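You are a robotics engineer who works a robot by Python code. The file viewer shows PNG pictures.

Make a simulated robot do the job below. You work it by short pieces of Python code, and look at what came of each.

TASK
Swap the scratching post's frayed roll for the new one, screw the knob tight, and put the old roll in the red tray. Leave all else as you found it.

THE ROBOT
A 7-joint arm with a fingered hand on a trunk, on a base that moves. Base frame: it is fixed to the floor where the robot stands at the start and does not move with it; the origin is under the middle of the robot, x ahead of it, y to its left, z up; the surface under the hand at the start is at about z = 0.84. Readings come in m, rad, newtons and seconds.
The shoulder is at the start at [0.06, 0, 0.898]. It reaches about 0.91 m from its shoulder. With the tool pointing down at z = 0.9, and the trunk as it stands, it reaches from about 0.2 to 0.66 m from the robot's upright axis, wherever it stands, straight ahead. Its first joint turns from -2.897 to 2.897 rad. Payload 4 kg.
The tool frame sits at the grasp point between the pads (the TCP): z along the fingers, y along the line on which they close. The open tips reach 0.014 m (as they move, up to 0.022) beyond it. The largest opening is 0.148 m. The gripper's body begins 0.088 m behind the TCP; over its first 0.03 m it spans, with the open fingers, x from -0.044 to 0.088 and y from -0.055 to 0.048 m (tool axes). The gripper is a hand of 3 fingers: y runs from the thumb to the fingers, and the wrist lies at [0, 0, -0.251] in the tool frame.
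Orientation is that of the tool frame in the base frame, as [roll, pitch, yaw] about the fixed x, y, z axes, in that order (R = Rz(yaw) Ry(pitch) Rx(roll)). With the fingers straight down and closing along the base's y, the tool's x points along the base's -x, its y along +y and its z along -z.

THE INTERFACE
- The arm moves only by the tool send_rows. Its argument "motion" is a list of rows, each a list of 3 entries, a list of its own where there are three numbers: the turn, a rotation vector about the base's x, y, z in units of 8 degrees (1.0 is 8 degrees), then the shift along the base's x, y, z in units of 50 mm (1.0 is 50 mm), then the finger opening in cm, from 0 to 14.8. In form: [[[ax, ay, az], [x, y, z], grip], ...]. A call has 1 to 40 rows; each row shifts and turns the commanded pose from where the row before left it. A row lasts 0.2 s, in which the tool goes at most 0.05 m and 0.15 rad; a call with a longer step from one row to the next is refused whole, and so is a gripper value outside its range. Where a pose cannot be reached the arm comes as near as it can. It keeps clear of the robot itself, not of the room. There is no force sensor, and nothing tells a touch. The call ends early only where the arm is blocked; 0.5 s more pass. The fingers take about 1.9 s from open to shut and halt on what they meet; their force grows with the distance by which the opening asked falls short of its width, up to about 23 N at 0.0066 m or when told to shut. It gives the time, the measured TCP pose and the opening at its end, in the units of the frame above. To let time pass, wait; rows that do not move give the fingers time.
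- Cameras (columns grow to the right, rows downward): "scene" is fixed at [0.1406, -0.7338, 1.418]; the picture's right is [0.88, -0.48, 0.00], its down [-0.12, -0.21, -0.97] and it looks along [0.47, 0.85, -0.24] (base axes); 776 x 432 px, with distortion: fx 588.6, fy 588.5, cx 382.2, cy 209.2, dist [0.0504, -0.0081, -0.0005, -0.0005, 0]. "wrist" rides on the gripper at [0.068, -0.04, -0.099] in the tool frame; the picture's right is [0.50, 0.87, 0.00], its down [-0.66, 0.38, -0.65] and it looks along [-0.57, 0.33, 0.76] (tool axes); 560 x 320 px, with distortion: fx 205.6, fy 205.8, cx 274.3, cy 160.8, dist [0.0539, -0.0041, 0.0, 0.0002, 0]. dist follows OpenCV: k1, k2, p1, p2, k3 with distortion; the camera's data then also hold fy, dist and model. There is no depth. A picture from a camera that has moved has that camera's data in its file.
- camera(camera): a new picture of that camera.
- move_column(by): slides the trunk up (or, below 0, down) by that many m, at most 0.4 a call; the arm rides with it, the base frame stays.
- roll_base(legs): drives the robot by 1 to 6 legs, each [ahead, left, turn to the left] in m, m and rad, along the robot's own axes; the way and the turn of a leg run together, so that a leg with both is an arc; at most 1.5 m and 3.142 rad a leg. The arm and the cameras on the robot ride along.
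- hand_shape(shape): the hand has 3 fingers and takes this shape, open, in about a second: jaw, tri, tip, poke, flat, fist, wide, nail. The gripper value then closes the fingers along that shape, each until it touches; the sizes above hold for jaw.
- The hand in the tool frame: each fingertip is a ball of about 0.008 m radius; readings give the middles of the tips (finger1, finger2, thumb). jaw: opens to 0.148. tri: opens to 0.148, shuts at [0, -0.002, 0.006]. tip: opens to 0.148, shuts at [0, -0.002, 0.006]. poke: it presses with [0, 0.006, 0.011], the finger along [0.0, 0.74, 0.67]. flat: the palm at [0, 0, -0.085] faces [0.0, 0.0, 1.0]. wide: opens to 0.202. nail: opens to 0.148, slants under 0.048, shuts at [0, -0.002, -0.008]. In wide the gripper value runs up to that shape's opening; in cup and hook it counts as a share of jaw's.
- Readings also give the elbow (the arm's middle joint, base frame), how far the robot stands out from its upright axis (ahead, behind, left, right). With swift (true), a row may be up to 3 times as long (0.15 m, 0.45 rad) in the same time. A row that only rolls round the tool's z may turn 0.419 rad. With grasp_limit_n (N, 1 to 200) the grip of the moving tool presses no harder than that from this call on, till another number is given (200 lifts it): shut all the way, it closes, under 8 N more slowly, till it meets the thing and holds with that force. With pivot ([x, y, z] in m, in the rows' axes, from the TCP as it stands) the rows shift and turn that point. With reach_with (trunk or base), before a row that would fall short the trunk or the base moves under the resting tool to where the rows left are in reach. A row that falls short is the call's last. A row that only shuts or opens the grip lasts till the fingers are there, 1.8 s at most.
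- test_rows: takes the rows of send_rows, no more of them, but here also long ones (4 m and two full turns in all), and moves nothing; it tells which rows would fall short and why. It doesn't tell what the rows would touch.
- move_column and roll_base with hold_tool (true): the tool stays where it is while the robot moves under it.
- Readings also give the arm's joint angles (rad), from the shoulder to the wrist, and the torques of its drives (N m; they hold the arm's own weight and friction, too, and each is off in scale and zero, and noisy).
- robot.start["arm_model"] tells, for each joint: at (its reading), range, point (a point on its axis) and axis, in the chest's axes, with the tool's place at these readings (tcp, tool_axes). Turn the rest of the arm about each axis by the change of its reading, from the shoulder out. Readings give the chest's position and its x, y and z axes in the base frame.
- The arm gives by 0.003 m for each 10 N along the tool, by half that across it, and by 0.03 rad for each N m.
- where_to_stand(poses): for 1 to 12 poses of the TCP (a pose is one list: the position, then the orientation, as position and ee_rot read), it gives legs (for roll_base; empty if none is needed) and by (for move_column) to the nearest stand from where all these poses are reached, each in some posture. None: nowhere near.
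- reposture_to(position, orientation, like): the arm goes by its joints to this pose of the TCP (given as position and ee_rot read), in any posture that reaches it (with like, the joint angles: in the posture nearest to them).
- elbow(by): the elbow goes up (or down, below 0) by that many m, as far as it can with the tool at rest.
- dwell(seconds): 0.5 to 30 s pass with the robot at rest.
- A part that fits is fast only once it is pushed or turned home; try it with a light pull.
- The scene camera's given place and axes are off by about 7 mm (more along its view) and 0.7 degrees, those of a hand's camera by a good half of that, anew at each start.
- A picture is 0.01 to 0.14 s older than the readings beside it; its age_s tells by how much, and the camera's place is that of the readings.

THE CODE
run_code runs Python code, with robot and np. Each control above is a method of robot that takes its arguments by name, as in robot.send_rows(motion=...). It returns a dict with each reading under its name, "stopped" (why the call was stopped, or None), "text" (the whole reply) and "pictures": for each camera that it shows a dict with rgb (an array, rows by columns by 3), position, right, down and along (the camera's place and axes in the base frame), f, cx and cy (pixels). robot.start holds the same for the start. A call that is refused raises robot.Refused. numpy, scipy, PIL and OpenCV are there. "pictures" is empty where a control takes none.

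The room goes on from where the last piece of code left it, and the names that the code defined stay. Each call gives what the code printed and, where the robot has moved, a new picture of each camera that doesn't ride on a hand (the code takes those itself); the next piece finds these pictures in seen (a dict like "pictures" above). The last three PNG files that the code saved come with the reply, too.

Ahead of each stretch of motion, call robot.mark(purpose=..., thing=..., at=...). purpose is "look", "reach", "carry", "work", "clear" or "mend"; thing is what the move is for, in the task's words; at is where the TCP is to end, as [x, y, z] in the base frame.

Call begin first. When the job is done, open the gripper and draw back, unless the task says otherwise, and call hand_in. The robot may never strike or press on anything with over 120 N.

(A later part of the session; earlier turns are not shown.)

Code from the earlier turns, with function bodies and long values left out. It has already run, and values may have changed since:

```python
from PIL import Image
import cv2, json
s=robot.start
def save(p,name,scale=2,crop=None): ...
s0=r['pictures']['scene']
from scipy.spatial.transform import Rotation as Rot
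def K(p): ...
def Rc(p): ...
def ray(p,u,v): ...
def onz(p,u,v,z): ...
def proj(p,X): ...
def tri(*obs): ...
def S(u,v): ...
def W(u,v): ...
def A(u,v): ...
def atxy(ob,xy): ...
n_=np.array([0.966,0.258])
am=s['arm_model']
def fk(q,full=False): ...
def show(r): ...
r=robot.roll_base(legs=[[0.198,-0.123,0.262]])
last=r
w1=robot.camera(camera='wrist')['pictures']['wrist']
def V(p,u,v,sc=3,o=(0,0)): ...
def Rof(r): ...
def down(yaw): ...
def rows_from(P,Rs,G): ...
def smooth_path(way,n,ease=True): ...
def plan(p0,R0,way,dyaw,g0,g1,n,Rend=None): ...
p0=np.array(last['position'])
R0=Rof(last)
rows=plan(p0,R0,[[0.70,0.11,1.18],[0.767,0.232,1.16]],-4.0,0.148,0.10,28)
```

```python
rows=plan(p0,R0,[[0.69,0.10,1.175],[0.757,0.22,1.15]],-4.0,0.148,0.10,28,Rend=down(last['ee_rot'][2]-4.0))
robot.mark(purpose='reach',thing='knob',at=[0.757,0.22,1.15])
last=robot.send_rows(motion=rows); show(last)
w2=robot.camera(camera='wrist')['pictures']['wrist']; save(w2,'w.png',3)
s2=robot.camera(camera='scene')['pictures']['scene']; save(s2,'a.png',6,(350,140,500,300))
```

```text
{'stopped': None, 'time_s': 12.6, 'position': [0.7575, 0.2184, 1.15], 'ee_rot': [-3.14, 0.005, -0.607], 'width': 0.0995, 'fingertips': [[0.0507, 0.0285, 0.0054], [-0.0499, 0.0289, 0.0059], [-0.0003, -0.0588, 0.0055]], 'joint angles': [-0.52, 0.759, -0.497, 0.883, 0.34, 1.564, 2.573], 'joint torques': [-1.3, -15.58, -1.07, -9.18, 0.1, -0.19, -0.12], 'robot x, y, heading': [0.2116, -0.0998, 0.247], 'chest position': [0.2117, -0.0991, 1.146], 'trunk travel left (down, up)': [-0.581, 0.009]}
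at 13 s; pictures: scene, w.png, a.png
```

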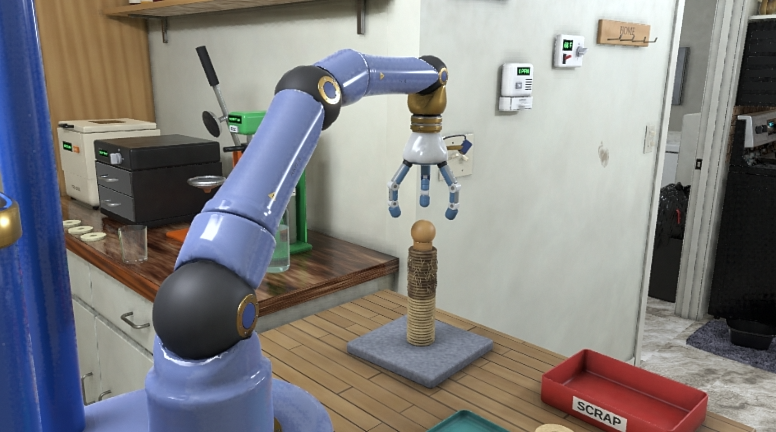

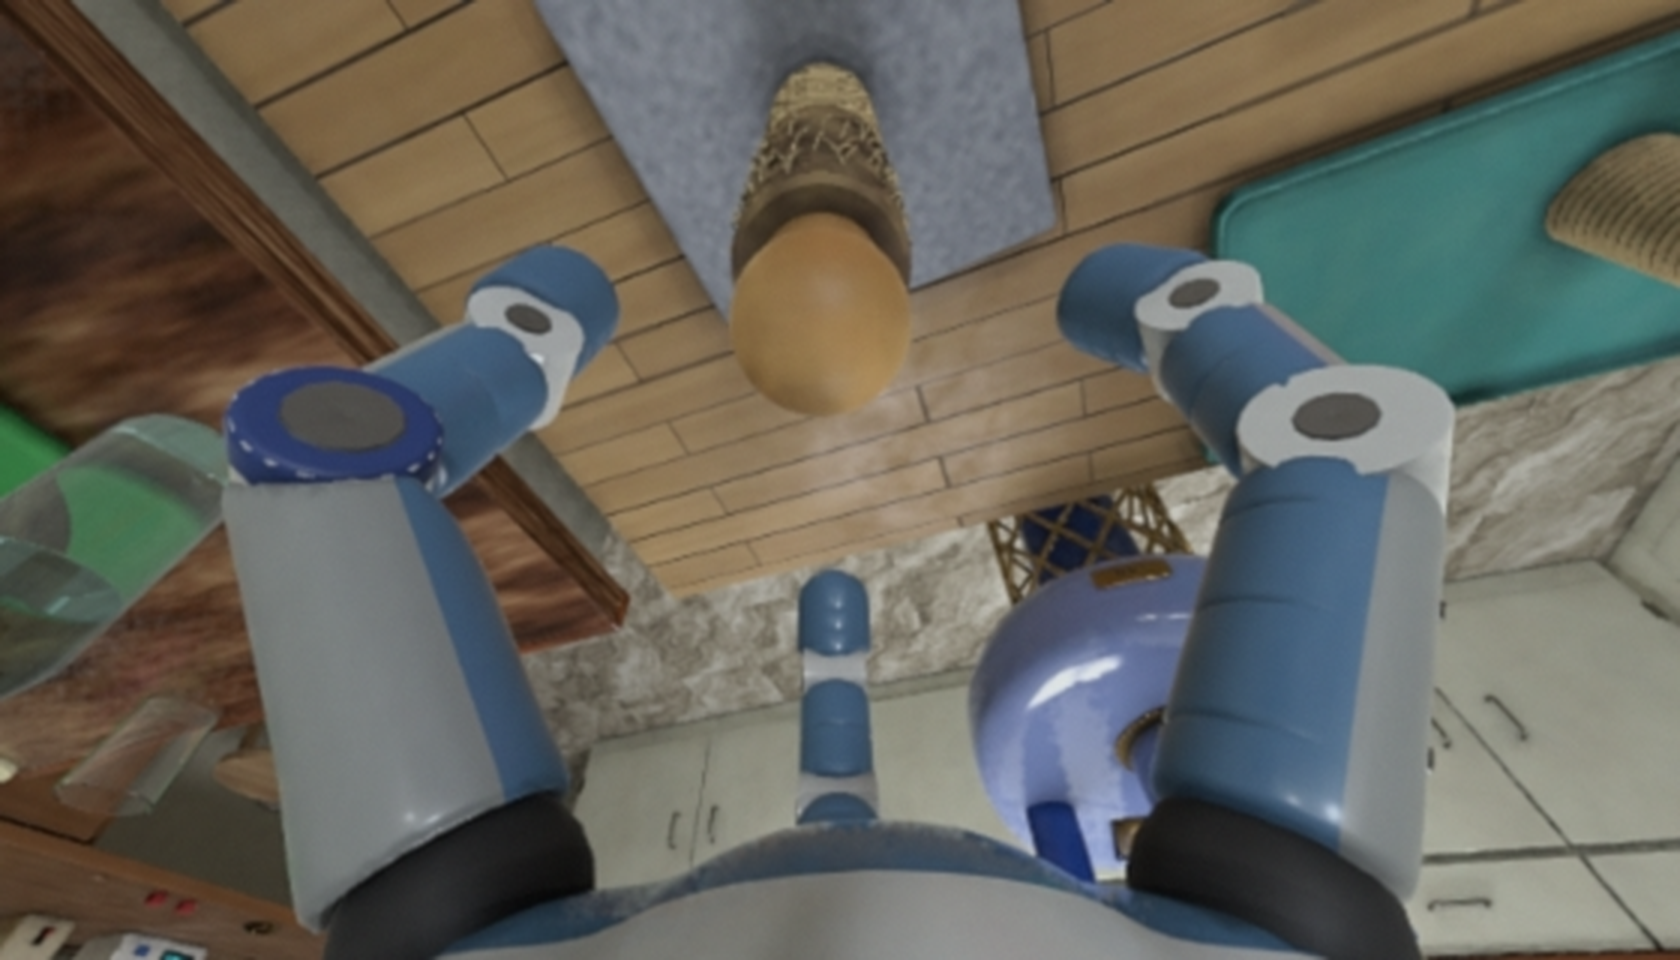

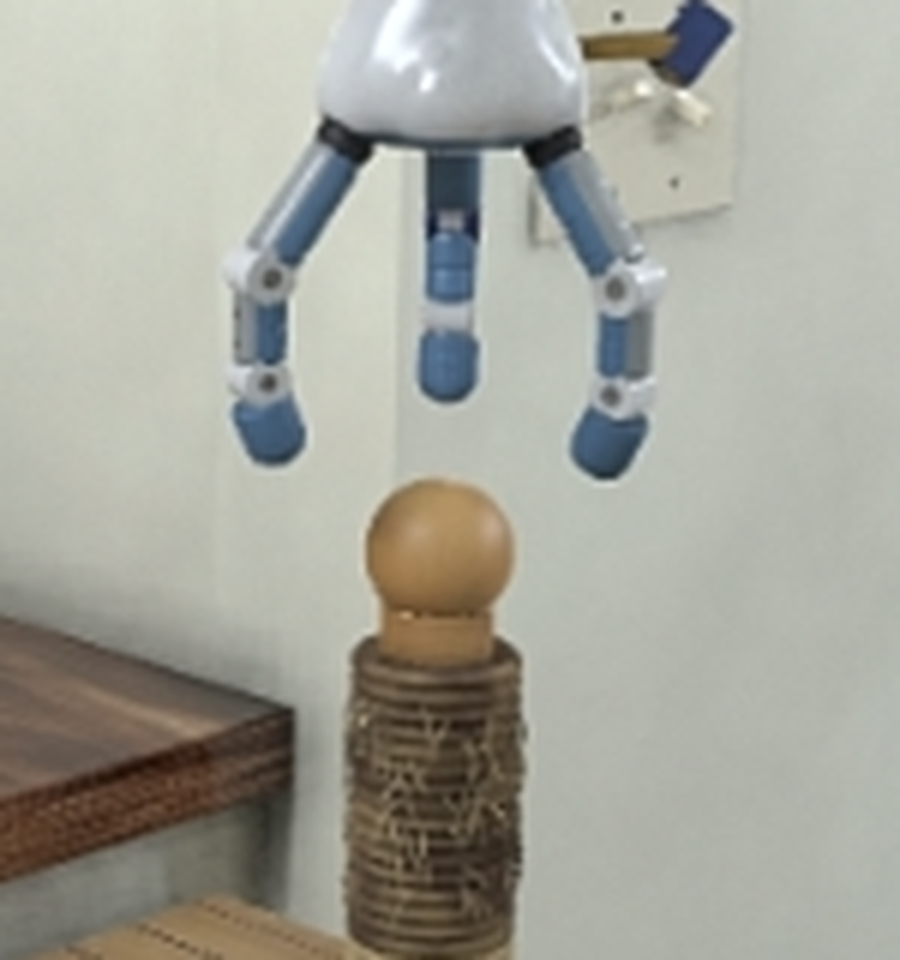

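```python
from scipy.optimize import least_squares
from scipy import ndimage as ndi
def tips(r): return np.array(r['position'])+Rof(r).apply(np.array(r['fingertips']))
r2=last
def cone(p,pts):
    D=np.array([ray(p,u,v)[1] for u,v in pts]); x=np.linalg.lstsq(D,np.ones(len(D)),rcond=None)[0]
    c=1/np.linalg.norm(x); return x*c,np.arccos(c),np.std(np.arccos(np.clip(D@(x*c),-1,1)))
def edgepts(p,c,r,angs,dr=3.0):
    im=np.asarray(p['rgb']).astype(float);out=[]
    for a in angs:
        t=np.linspace(r-dr,r+dr,61);u=c[0]+t*np.cos(a);v=c[1]+t*np.sin(a)
        prof=np.array([ndi.map_coordinates(im[...,k],[v,u],order=3) for k in range(3)])
        g=np.linalg.norm(np.gradient(prof,axis=1),axis=0);i=np.argmax(g);out.append((u[i],v[i]))
    return np.array(out)
def draw(p,name,sc,crop,pts=(),col=(255,0,0),extra=()):
    im=Image.fromarray(np.asarray(p['rgb']).astype(np.uint8)).crop(crop); im=np.array(im.resize((im.width*sc,im.height*sc),Image.BICUBIC))
    for P_,c_ in [(pts,col)]+list(extra):
        for u,v in P_: cv2.circle(im,(int(round((u-crop[0]+.5)*sc-.5)),int(round((v-crop[1]+.5)*sc-.5))),2,c_,-1)
    Image.fromarray(im).save(name)
def sph(p,X,r,n=40):
    o=np.array(p['position']);d=X-o;L=np.linalg.norm(d);d/=L;a=np.cross(d,[0.3,0.5,0.1]);a/=np.linalg.norm(a);b=np.cross(d,a);al=np.arcsin(r/L)
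    return proj(p,[o+d*np.cos(al)+np.sin(al)*(a*np.cos(x)+b*np.sin(x)) for x in np.linspace(0,2*np.pi,n)])
e2=np.array([V(w2,*x)[1:] for x in [(732,322),(745,270),(770,237),(880,245),(903,285),(911,322),(900,368),(870,402),(822,416),(775,402),(745,370)]])
d2,al2,sd=cone(w2,e2);print(d2,al2,sd)
e1=edgepts(w1,V(w1,986,783)[1:],16.8,np.radians(np.arange(-30,200,10)))
d1,al1,sd=cone(w1,e1);print(d1,al1,sd)
es=edgepts(s2,A(334,265)[1:],12.3,np.radians(np.arange(150,390,10)))
ds,als,sd=cone(s2,es);print(ds,als,sd)
c1=proj(w1,w1['position']+d1)[0];c2=proj(w2,w2['position']+d2)[0];cs=proj(s2,s2['position']+ds)[0]
X,e=tri((w1,*c1),(w2,*c2));print(X,e,np.linalg.norm(X-w1['position'])*np.sin(al1),np.linalg.norm(X-w2['position'])*np.sin(al2),np.linalg.norm(X-s2['position'])*np.sin(als))
print(tri((s2,*cs),(w2,*c2)))
draw(w2,'w.png',6,(140,50,420,240),np.vstack([sph(w2,t,0.008) for t in tips(r2)]+[e2]))
draw(s2,'a.png',12,(380,180,470,260),np.vstack([sph(s2,t,0.008) for t in tips(r2)]+[es]))
```

```text
[-0.4436  0.0459 -0.895 ] 0.14139074835912194 0.002590986173869976
[ 0.4799  0.7853 -0.3913] 0.06774297872743662 0.002114069654419611
[ 0.5233  0.8063 -0.2758] 0.021058020476228536 0.0002590905511254305
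[0.7579 0.2208 1.0915] [0.0004479748844836885, 0.00044797488448378067] 0.02458105665388397 0.024774489001827497 0.024903757029984527
(array([0.759 , 0.2201, 1.092 ]), [0.0005778652353089598, 0.000577865235309137])
at 13 s; pictures: w.png, a.png
```

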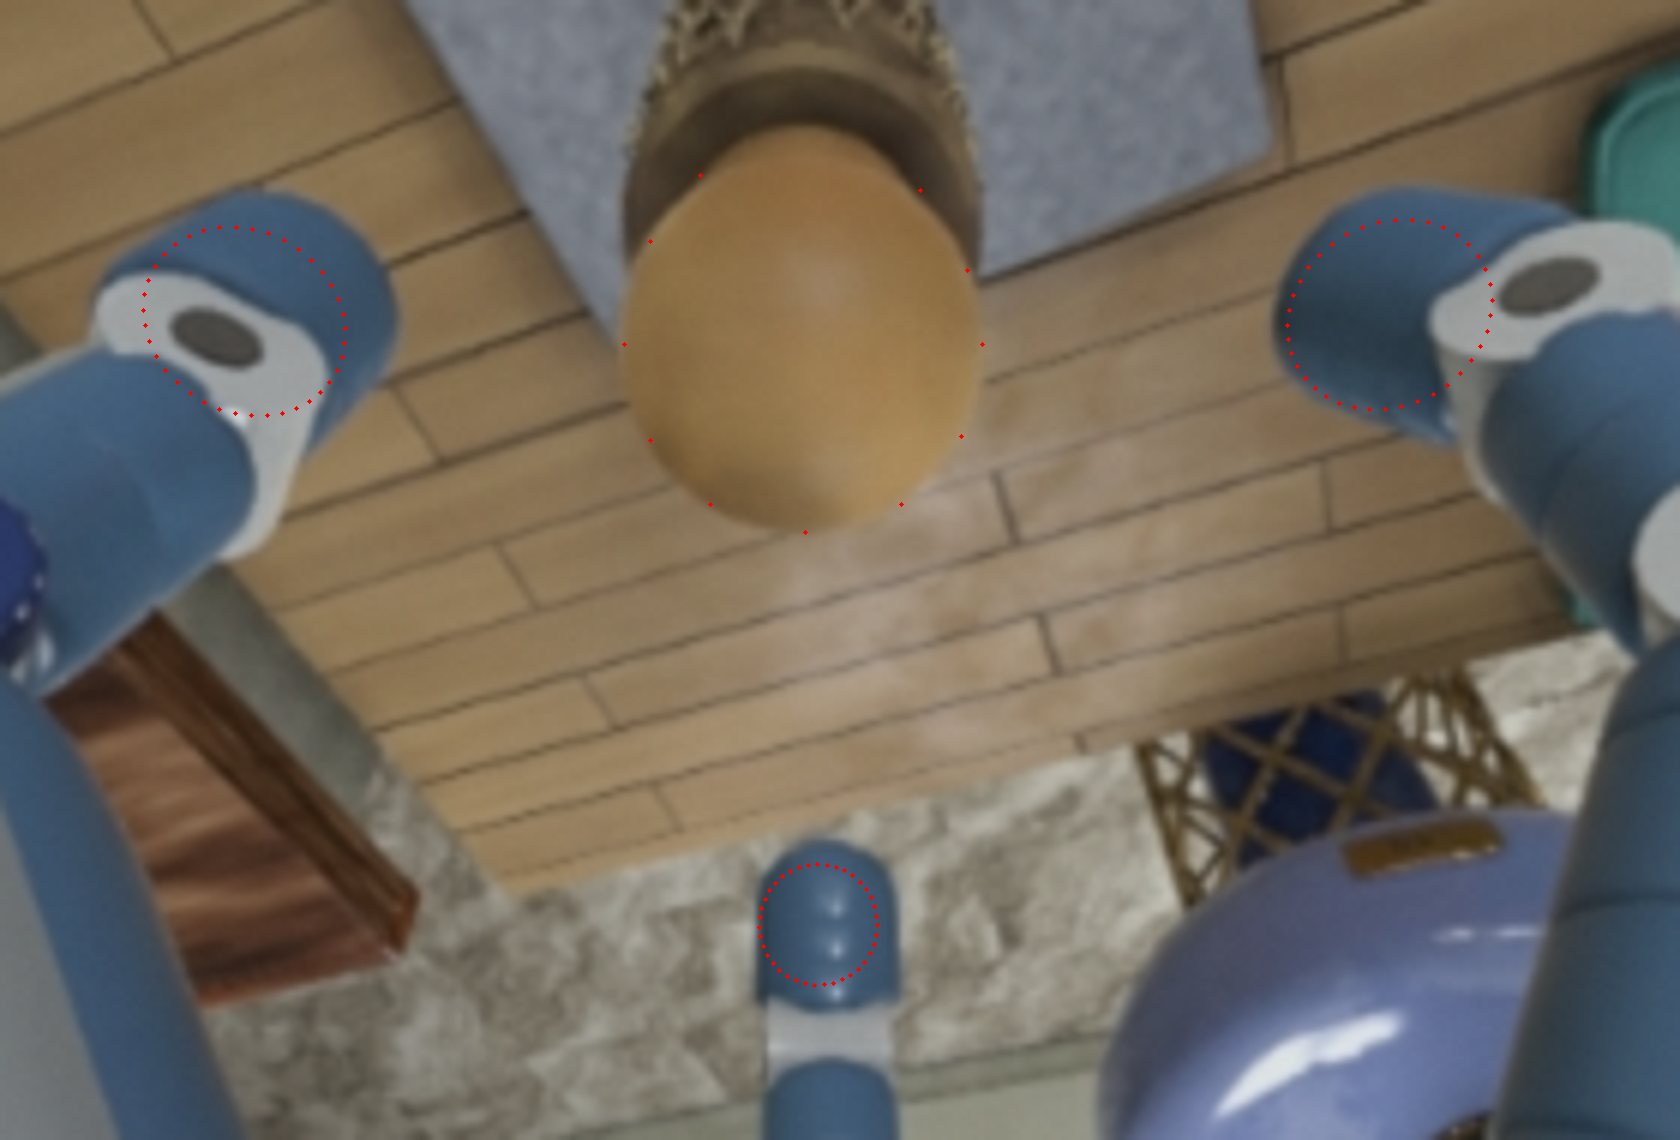

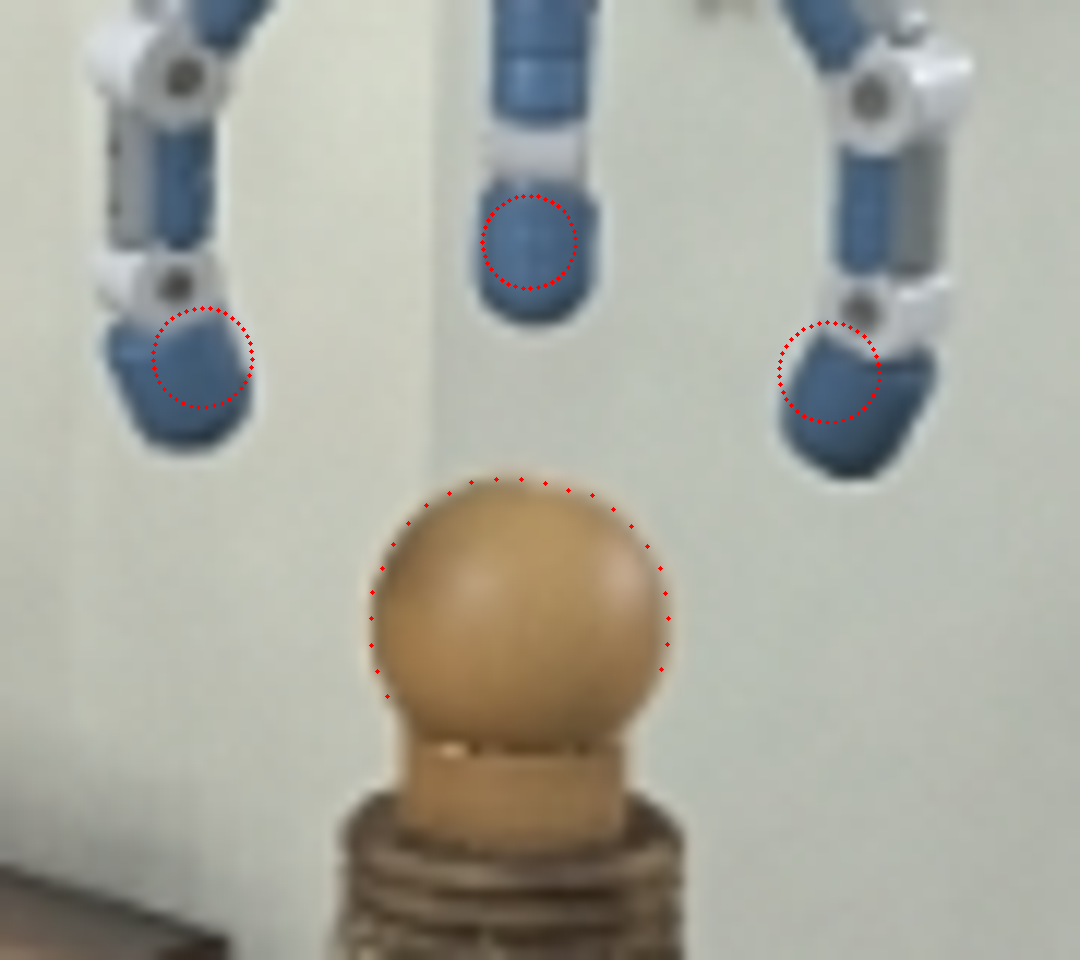

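```python
C=np.array([0.7578,0.2215])
def go(way,dyaw=0,g=None,n=None,level=True,extra=(),**kw):
    global last,G
    p0=np.array(last['position']);R0=Rof(last)
    g1=G if g is None else g
    L=np.sum(np.linalg.norm(np.diff(np.array([p0]+list(way)),axis=0),axis=1))
    if n is None: n=int(max(2,np.ceil(L/0.033),np.ceil(abs(dyaw)/0.14)))
    rows=plan(p0,R0,way,dyaw,G,g1,n,Rend=down(last['ee_rot'][2]+dyaw) if level else None)
    rows+=[[[0,0,0],[0,0,0],x*100] for x in extra]
    last=robot.send_rows(motion=rows,**kw); G=extra[-1] if len(extra) else g1
    show(last); return last
def centre(r):
    T=tips(r); a=T[:,:2]; M=2*(a[1:]-a[0]); b=(a[1:]**2).sum(1)-(a[0]**2).sum(); c=np.linalg.solve(M,b)
    return c,np.linalg.norm(a[0]-c),T[:,2]
G=0.10
robot.mark(purpose='reach',thing='knob',at=[C[0],C[1],1.0955])
go([[C[0],C[1],1.0955]],dyaw=-0.3,g=0.07,n=4)
w3=robot.camera(camera='wrist')['pictures']['wrist'];r3=last
last=robot.send_rows(motion=[[[0,0,0],[0,0,0],3.5]],grasp_limit_n=200);G=0.035;show(last)
print(centre(last))
w4=robot.camera(camera='wrist')['pictures']['wrist'];r4=last; save(w4,'w.png',3)
s4=robot.camera(camera='scene')['pictures']['scene']; save(s4,'a.png',6,(350,160,500,300))
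```

```text
{'stopped': None, 'time_s': 13.9, 'position': [0.7557, 0.2197, 1.0937], 'ee_rot': [-3.137, -0.006, -0.91], 'width': 0.0667, 'fingertips': [[0.0345, 0.0203, 0.0062], [-0.0341, 0.0198, 0.005], [0.0003, -0.0413, 0.0062]], 'joint angles': [-0.586, 0.775, -0.552, 1.051, 0.374, 1.403, 2.843], 'joint torques': [-0.96, -15.33, -1.4, -8.8, 0.03, -0.4, -0.17], 'robot x, y, heading': [0.2116, -0.0998, 0.247], 'chest position': [0.2116, -0.0992, 1.146], 'trunk travel left (down, up)': [-0.581, 0.009]}
{'stopped': None, 'time_s': 15.6, 'position': [0.7563, 0.2211, 1.0907], 'ee_rot': [3.141, -0.006, -0.908], 'width': 0.046, 'fingertips': [[0.0231, 0.0131, 0.0038], [-0.0213, 0.0121, 0.0028], [0.0003, -0.0303, 0.0053]], 'joint angles': [-0.586, 0.777, -0.55, 1.052, 0.374, 1.4, 2.84], 'joint torques': [-0.23, -22.41, -2.65, -13.51, -0.19, -0.53, -0.08], 'robot x, y, heading': [0.2116, -0.0998, 0.247], 'chest position': [0.2118, -0.0983, 1.145], 'trunk travel left (down, up)': [-0.581, 0.009]}
(array([0.7595, 0.222 ]), np.float64(0.027205310772401382), array([1.087 , 1.0878, 1.0854]))
at 16 s; pictures: scene, w.png, a.png
```

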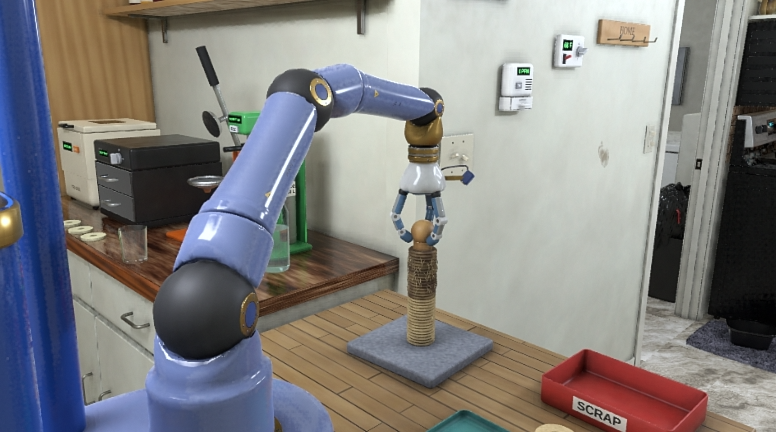

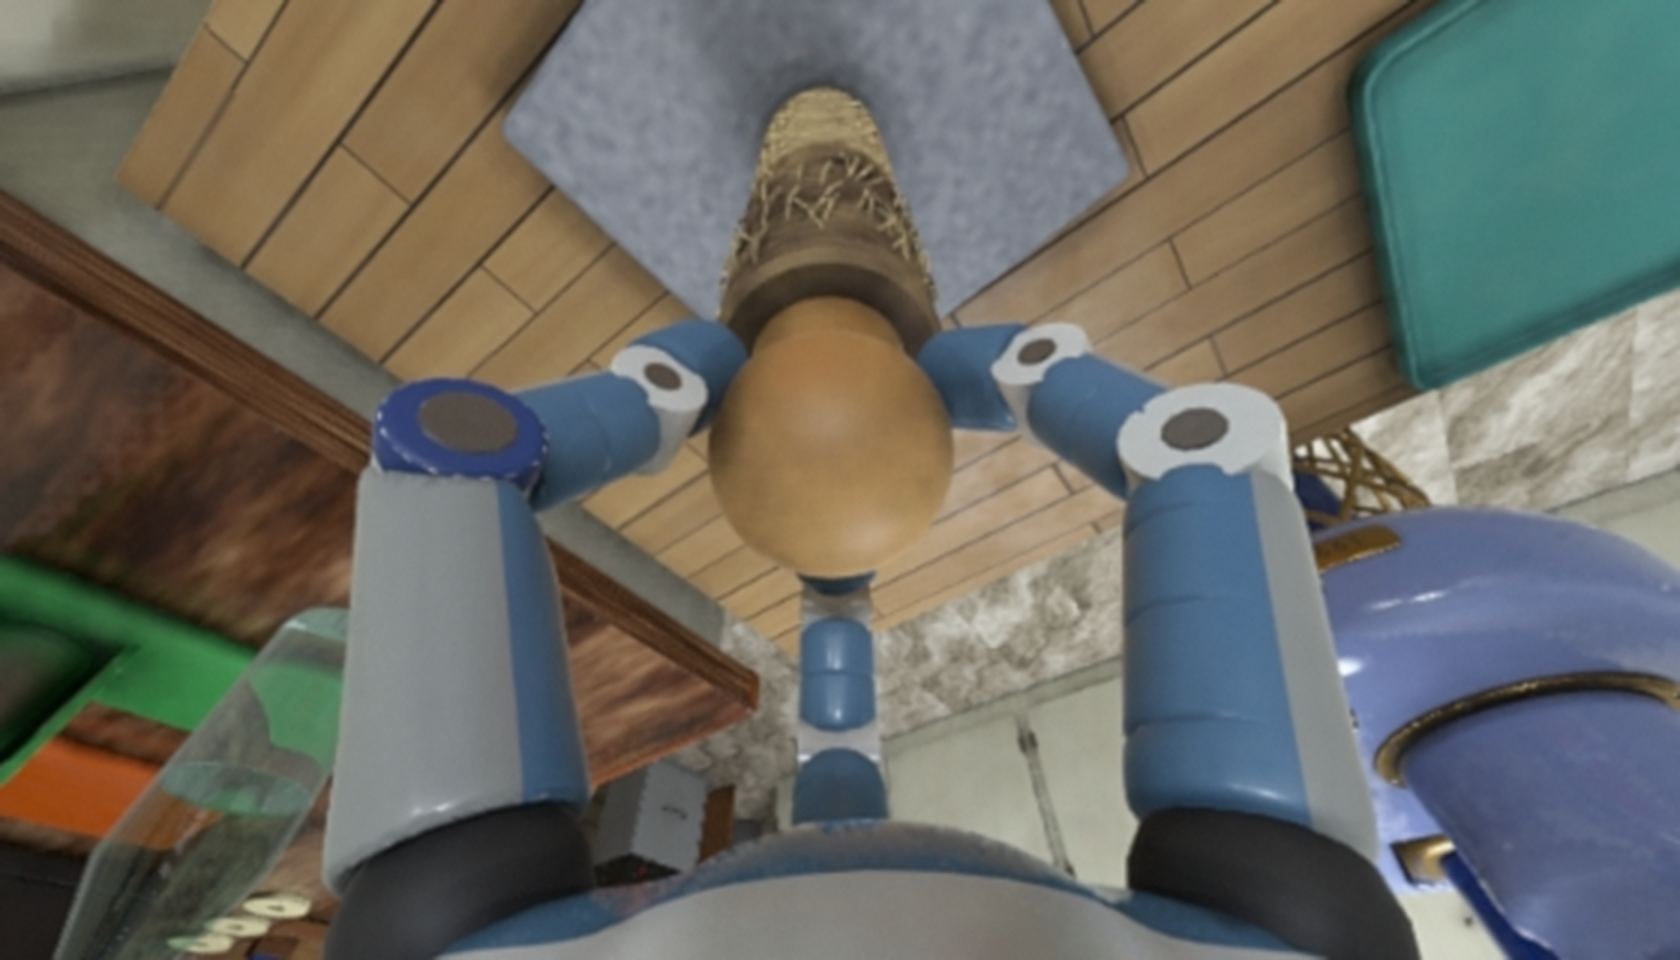

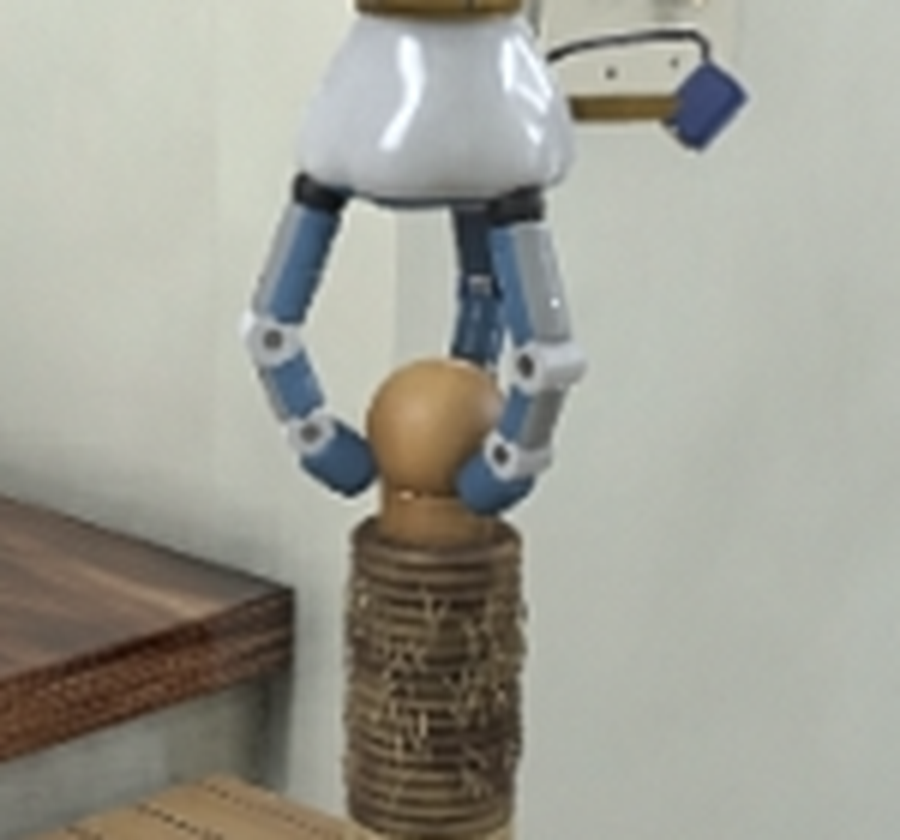

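```python
def ballfit(p,c,r,angs,R=0.0248,dr=3):
    e=edgepts(p,c,r,angs,dr); d,al,sd=cone(p,e); return np.array(p['position'])+d*R/np.sin(al),sd,e
robot.mark(purpose='work',thing='knob',at=[C[0],C[1],1.091])
d8=np.radians(8)
rows=[[[0,0,a/d8],[0.0007/0.05,0.0006/0.05,-0.001/0.05],3.5] for a in (0.1,0.15,0.2)]
last=robot.send_rows(motion=rows);show(last);print(centre(last))
w5=robot.camera(camera='wrist')['pictures']['wrist'];r5=last; save(w5,'w.png',3)
s5=robot.camera(camera='scene')['pictures']['scene']
def cmp(pa,pb,name,crop=(330,190,510,400),sc=4):
    a=np.asarray(pa['rgb']);b=np.asarray(pb['rgb']);x0,y0,x1,y1=crop
    a=a[y0:y1,x0:x1];b=b[y0:y1,x0:x1];d=np.clip(np.abs(a.astype(int)-b.astype(int))*3,0,255).astype(np.uint8)
    im=Image.fromarray(np.hstack([b,d]).astype(np.uint8));im.resize((im.width*sc,im.height*sc),Image.LANCZOS).save(name)
cmp(s2,s5,'a.png')
```

```text
{'stopped': None, 'time_s': 16.7, 'position': [0.7586, 0.2213, 1.0921], 'ee_rot': [3.139, -0.005, -0.459], 'width': 0.0455, 'fingertips': [[0.0223, 0.0157, 0.0037], [-0.0212, 0.0126, 0.0033], [0.0, -0.029, 0.005]], 'joint angles': [-0.536, 0.771, -0.459, 1.033, 0.314, 1.398, 2.423], 'joint torques': [-1.94, -20.6, -0.95, -14.98, 0.72, -2.13, -0.14], 'robot x, y, heading': [0.2115, -0.0998, 0.247], 'chest position': [0.21, -0.0997, 1.146], 'trunk travel left (down, up)': [-0.581, 0.009]}
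(array([0.761 , 0.2223]), np.float64(0.027118117373388068), array([1.0886, 1.0887, 1.087 ]))
at 17 s; pictures: scene, w.png, a.png
```

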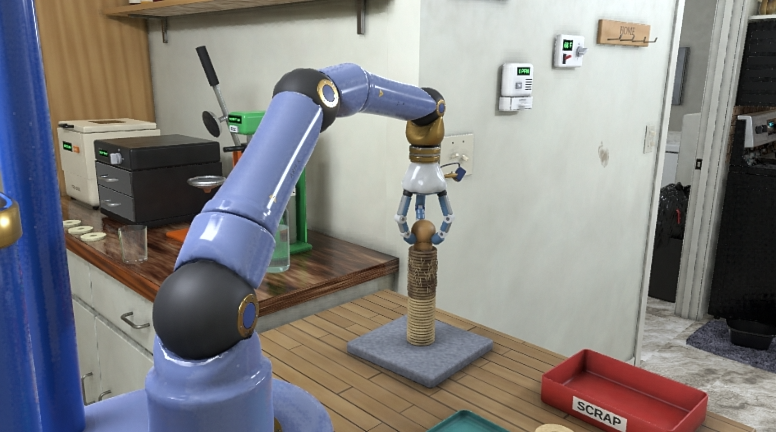

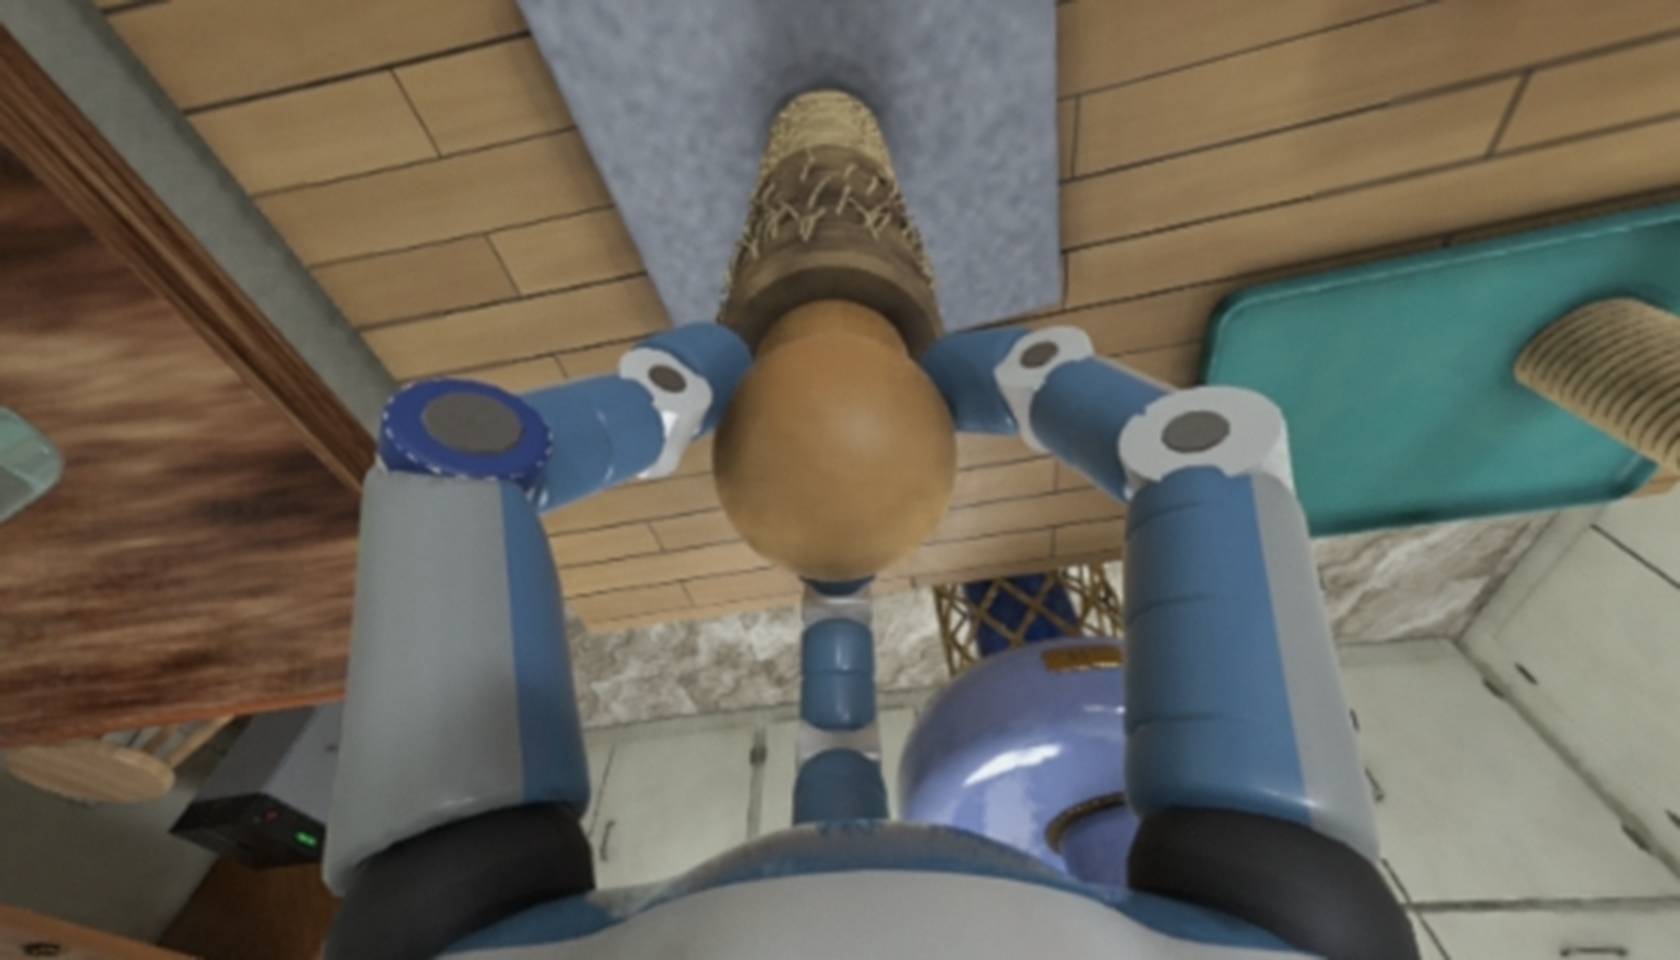

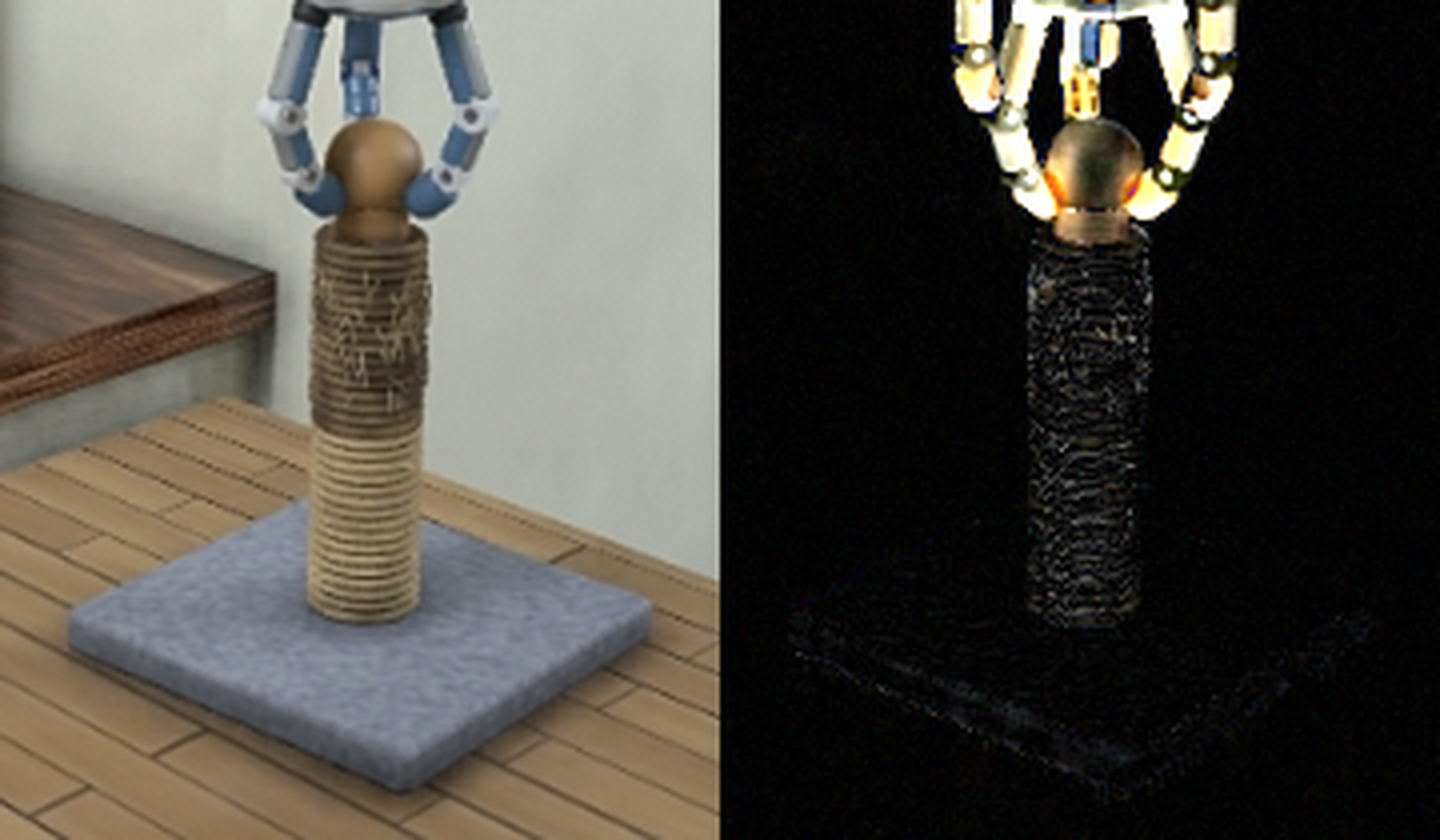

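```python
def jac(r):
    q=r['joint angles'];Rb=np.array(r['chest axes']).T
    p,R=fk(q);J=np.zeros((6,7))
    for i in range(7):
        dq=np.array(q,float);dq[i]+=1e-5;p2,R2=fk(dq)
        J[:3,i]=Rb@(p2-p)/1e-5;J[3:,i]=Rb@Rot.from_matrix(R2@R.T).as_rotvec()/1e-5
    return J
def fkpos(r):
    Rb=np.array(r['chest axes']).T; return np.array(r['chest position'])+Rb@fk(r['joint angles'])[0]
def force(r,ref):
    dt=np.array(r['joint torques'])-np.array(ref['joint torques']);J=jac(r)
    wgt=np.array([1,1,1,1,3,3,3.])
    F=np.linalg.lstsq(J[:3].T*wgt[:,None],dt*wgt,rcond=None)[0]
    return F,dt-J[:3].T@F   # force that the hand puts on the thing
for rr in (r4,r5): print(force(rr,r3))
for rr in (r2,r3,r4,r5): print(np.array(rr['position']),fkpos(rr))
for p in (s0,s2,s4,s5):
    e=edgepts(p,A(334,265)[1:],12.3,np.radians(np.r_[170:250:8,300:370:8]),2)
    f=least_squares(lambda x:np.hypot(*(e-x[:2]).T)-12.4,e.mean(0),loss='soft_l1',f_scale=.3).x;print(f)
for p,c,r_ in ((w3,None,None),): save(p,'w.png',3)
def shift(pa,pb,crop):
    x0,y0,x1,y1=crop
    a=cv2.cvtColor(np.asarray(pa['rgb'])[y0:y1,x0:x1],cv2.COLOR_RGB2GRAY).astype(np.float32);b=cv2.cvtColor(np.asarray(pb['rgb'])[y0:y1,x0:x1],cv2.COLOR_RGB2GRAY).astype(np.float32)
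    return cv2.findTransformECC(a,b,np.eye(2,3,dtype=np.float32),cv2.MOTION_TRANSLATION,(3,100,1e-6),None,1)[1][:,2]
for p in (s4,s5): print(shift(s2,p,(404,255,442,296)),shift(s2,p,(404,305,440,348)),shift(s2,p,(343,335,375,362)),shift(s2,p,(415,370,445,392)),shift(s2,p,(475,330,498,355)))
```

```text
(array([ 0.8527, -0.2894, 13.1943]), array([ 0.3283,  0.2327,  0.533 , -0.619 , -0.0563,  0.0564,  0.09  ]))
(array([5.4656, 5.7632, 9.4938]), array([ 0.18  ,  0.4848,  0.4868, -1.0241, -0.0992,  0.0949,  0.0298]))
[0.7575 0.2184 1.15  ] [0.7583 0.2179 1.1499]
[0.7557 0.2197 1.0937] [0.7574 0.2198 1.0953]
[0.7563 0.2211 1.0907] [0.7575 0.2215 1.092 ]
[0.7586 0.2213 1.0921] [0.7585 0.2204 1.0935]
[422.734 231.51 ]
[422.7833 231.5104]
[422.8959 231.1394]
[422.9556 231.3103]
[-0.0495  0.0115] [-0.0117  0.0003] [0.0272 0.0208] [ 0.0804 -0.0122] [ 0.0056 -0.0156]
[ 0.1417 -0.2711] [ 0.1324 -3.0608] [ 0.0498 -0.0834] [ 0.1703 -0.102 ] [-0.0429 -0.0154]
at 17 s; pictures: w.png
```

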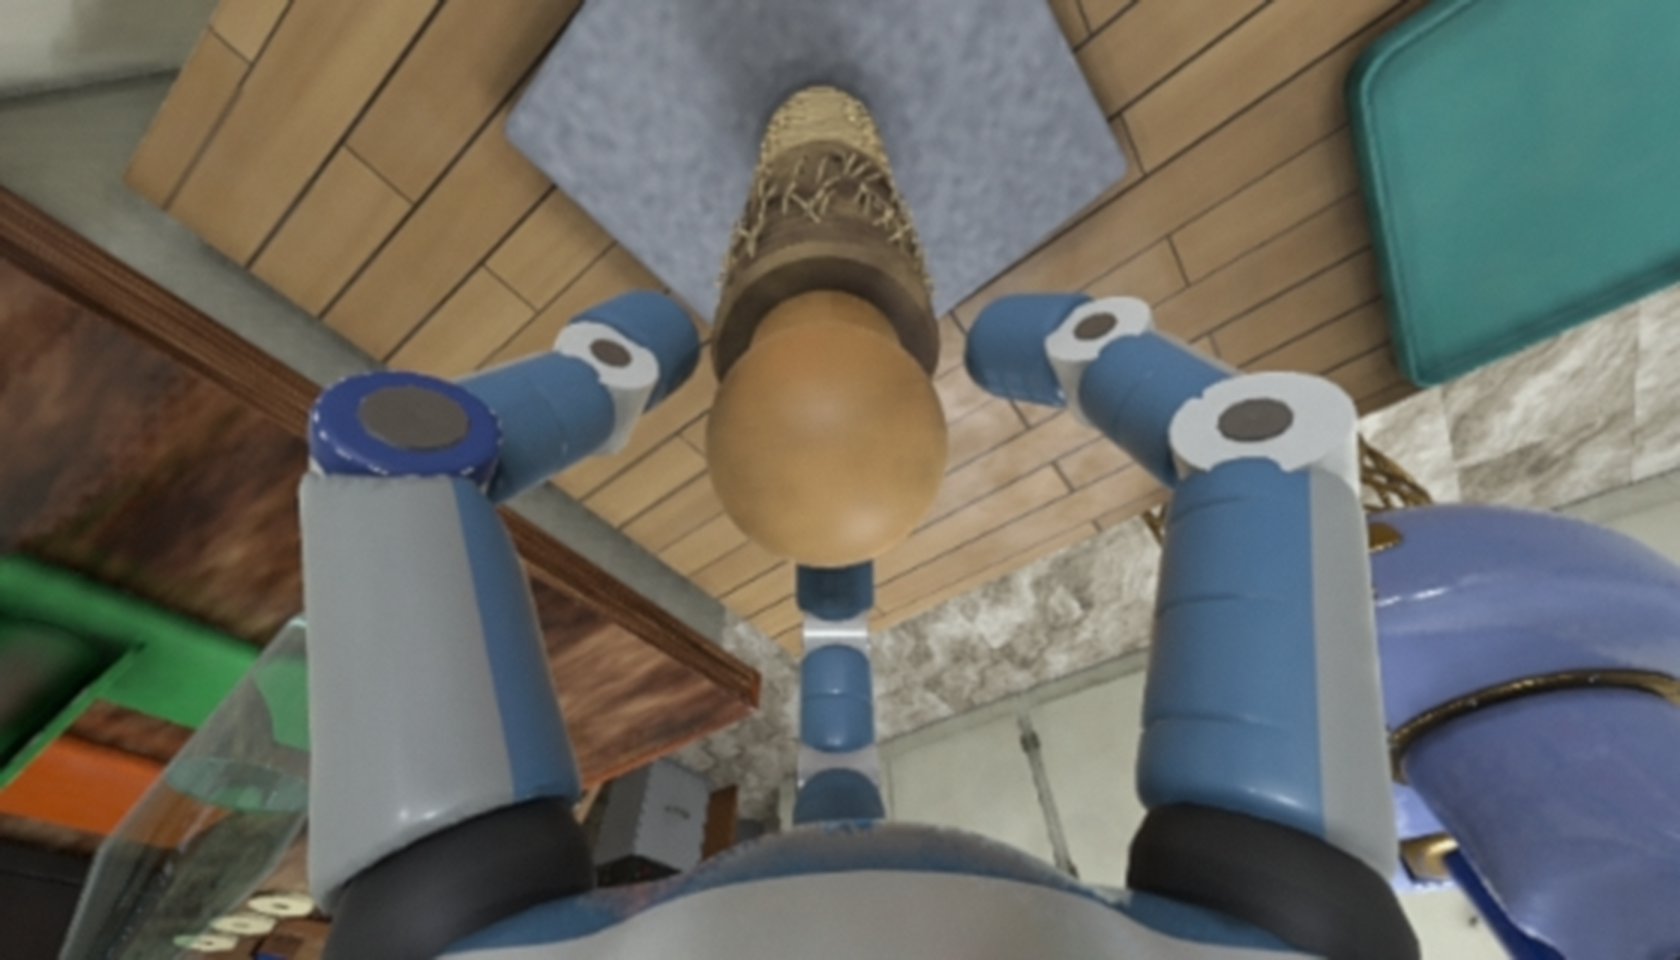

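```python
def stroke(total,g,dz=0.0,first=(0,0,0),step=0.36):
    n=int(np.ceil(abs(total)/step))+1
    w=np.ones(n);w[0]=w[-1]=0.5;w/=w.sum()
    rows=[]
    for i,x in enumerate(w):
        sh=np.array([0,0,dz*x])+(np.array(first)/2 if i<2 else 0)
        rows.append([[0,0,float(total*x/d8)],list(map(float,sh/0.05)),g*100])
    return rows
rows=stroke(5.2,0.035,dz=0.002,first=(-0.0019,-0.0018,-0.002))
t=robot.test_rows(motion=rows);print(t['text'])
if t['text'].startswith('every'):
    last=robot.send_rows(motion=rows);show(last);print(centre(last),force(last,r3))
    w6=robot.camera(camera='wrist')['pictures']['wrist'];r6=last; save(w6,'w.png',3)
    s6=robot.camera(camera='scene')['pictures']['scene'];cmp(s2,s6,'a.png');save(s6,'b.png',12,(385,200,465,270))
```

```text
every row is in reach
fingertips at the last pose, as now bent (base frame): [[0.743, 0.199, 1.088], [0.744, 0.242, 1.089], [0.787, 0.222, 1.087]]
{'stopped': None, 'time_s': 20.2, 'position': [0.7574, 0.224, 1.0906], 'ee_rot': [3.137, -0.002, -1.54], 'width': 0.0454, 'fingertips': [[0.0221, 0.0137, 0.0041], [-0.0204, 0.012, 0.0035], [0.0001, -0.0278, 0.0041]], 'joint angles': [-0.052, 0.785, 0.522, 1.028, -0.365, 1.414, -2.421], 'joint torques': [2.5, -20.59, 1.8, -12.66, -1.25, 0.13, -0.08], 'robot x, y, heading': [0.2115, -0.0998, 0.247], 'chest position': [0.2118, -0.0987, 1.1451], 'trunk travel left (down, up)': [-0.581, 0.009]}
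(array([0.7594, 0.2226]), np.float64(0.02590474740165868), array([1.0866, 1.0871, 1.0864])) (array([ 1.275 , -3.6927, 11.0858]), array([ 1.262 ,  0.9307,  3.7529, -0.4278, -0.3955,  0.1212,  0.0899]))
at 20 s; pictures: scene, w.png, a.png, b.png
```

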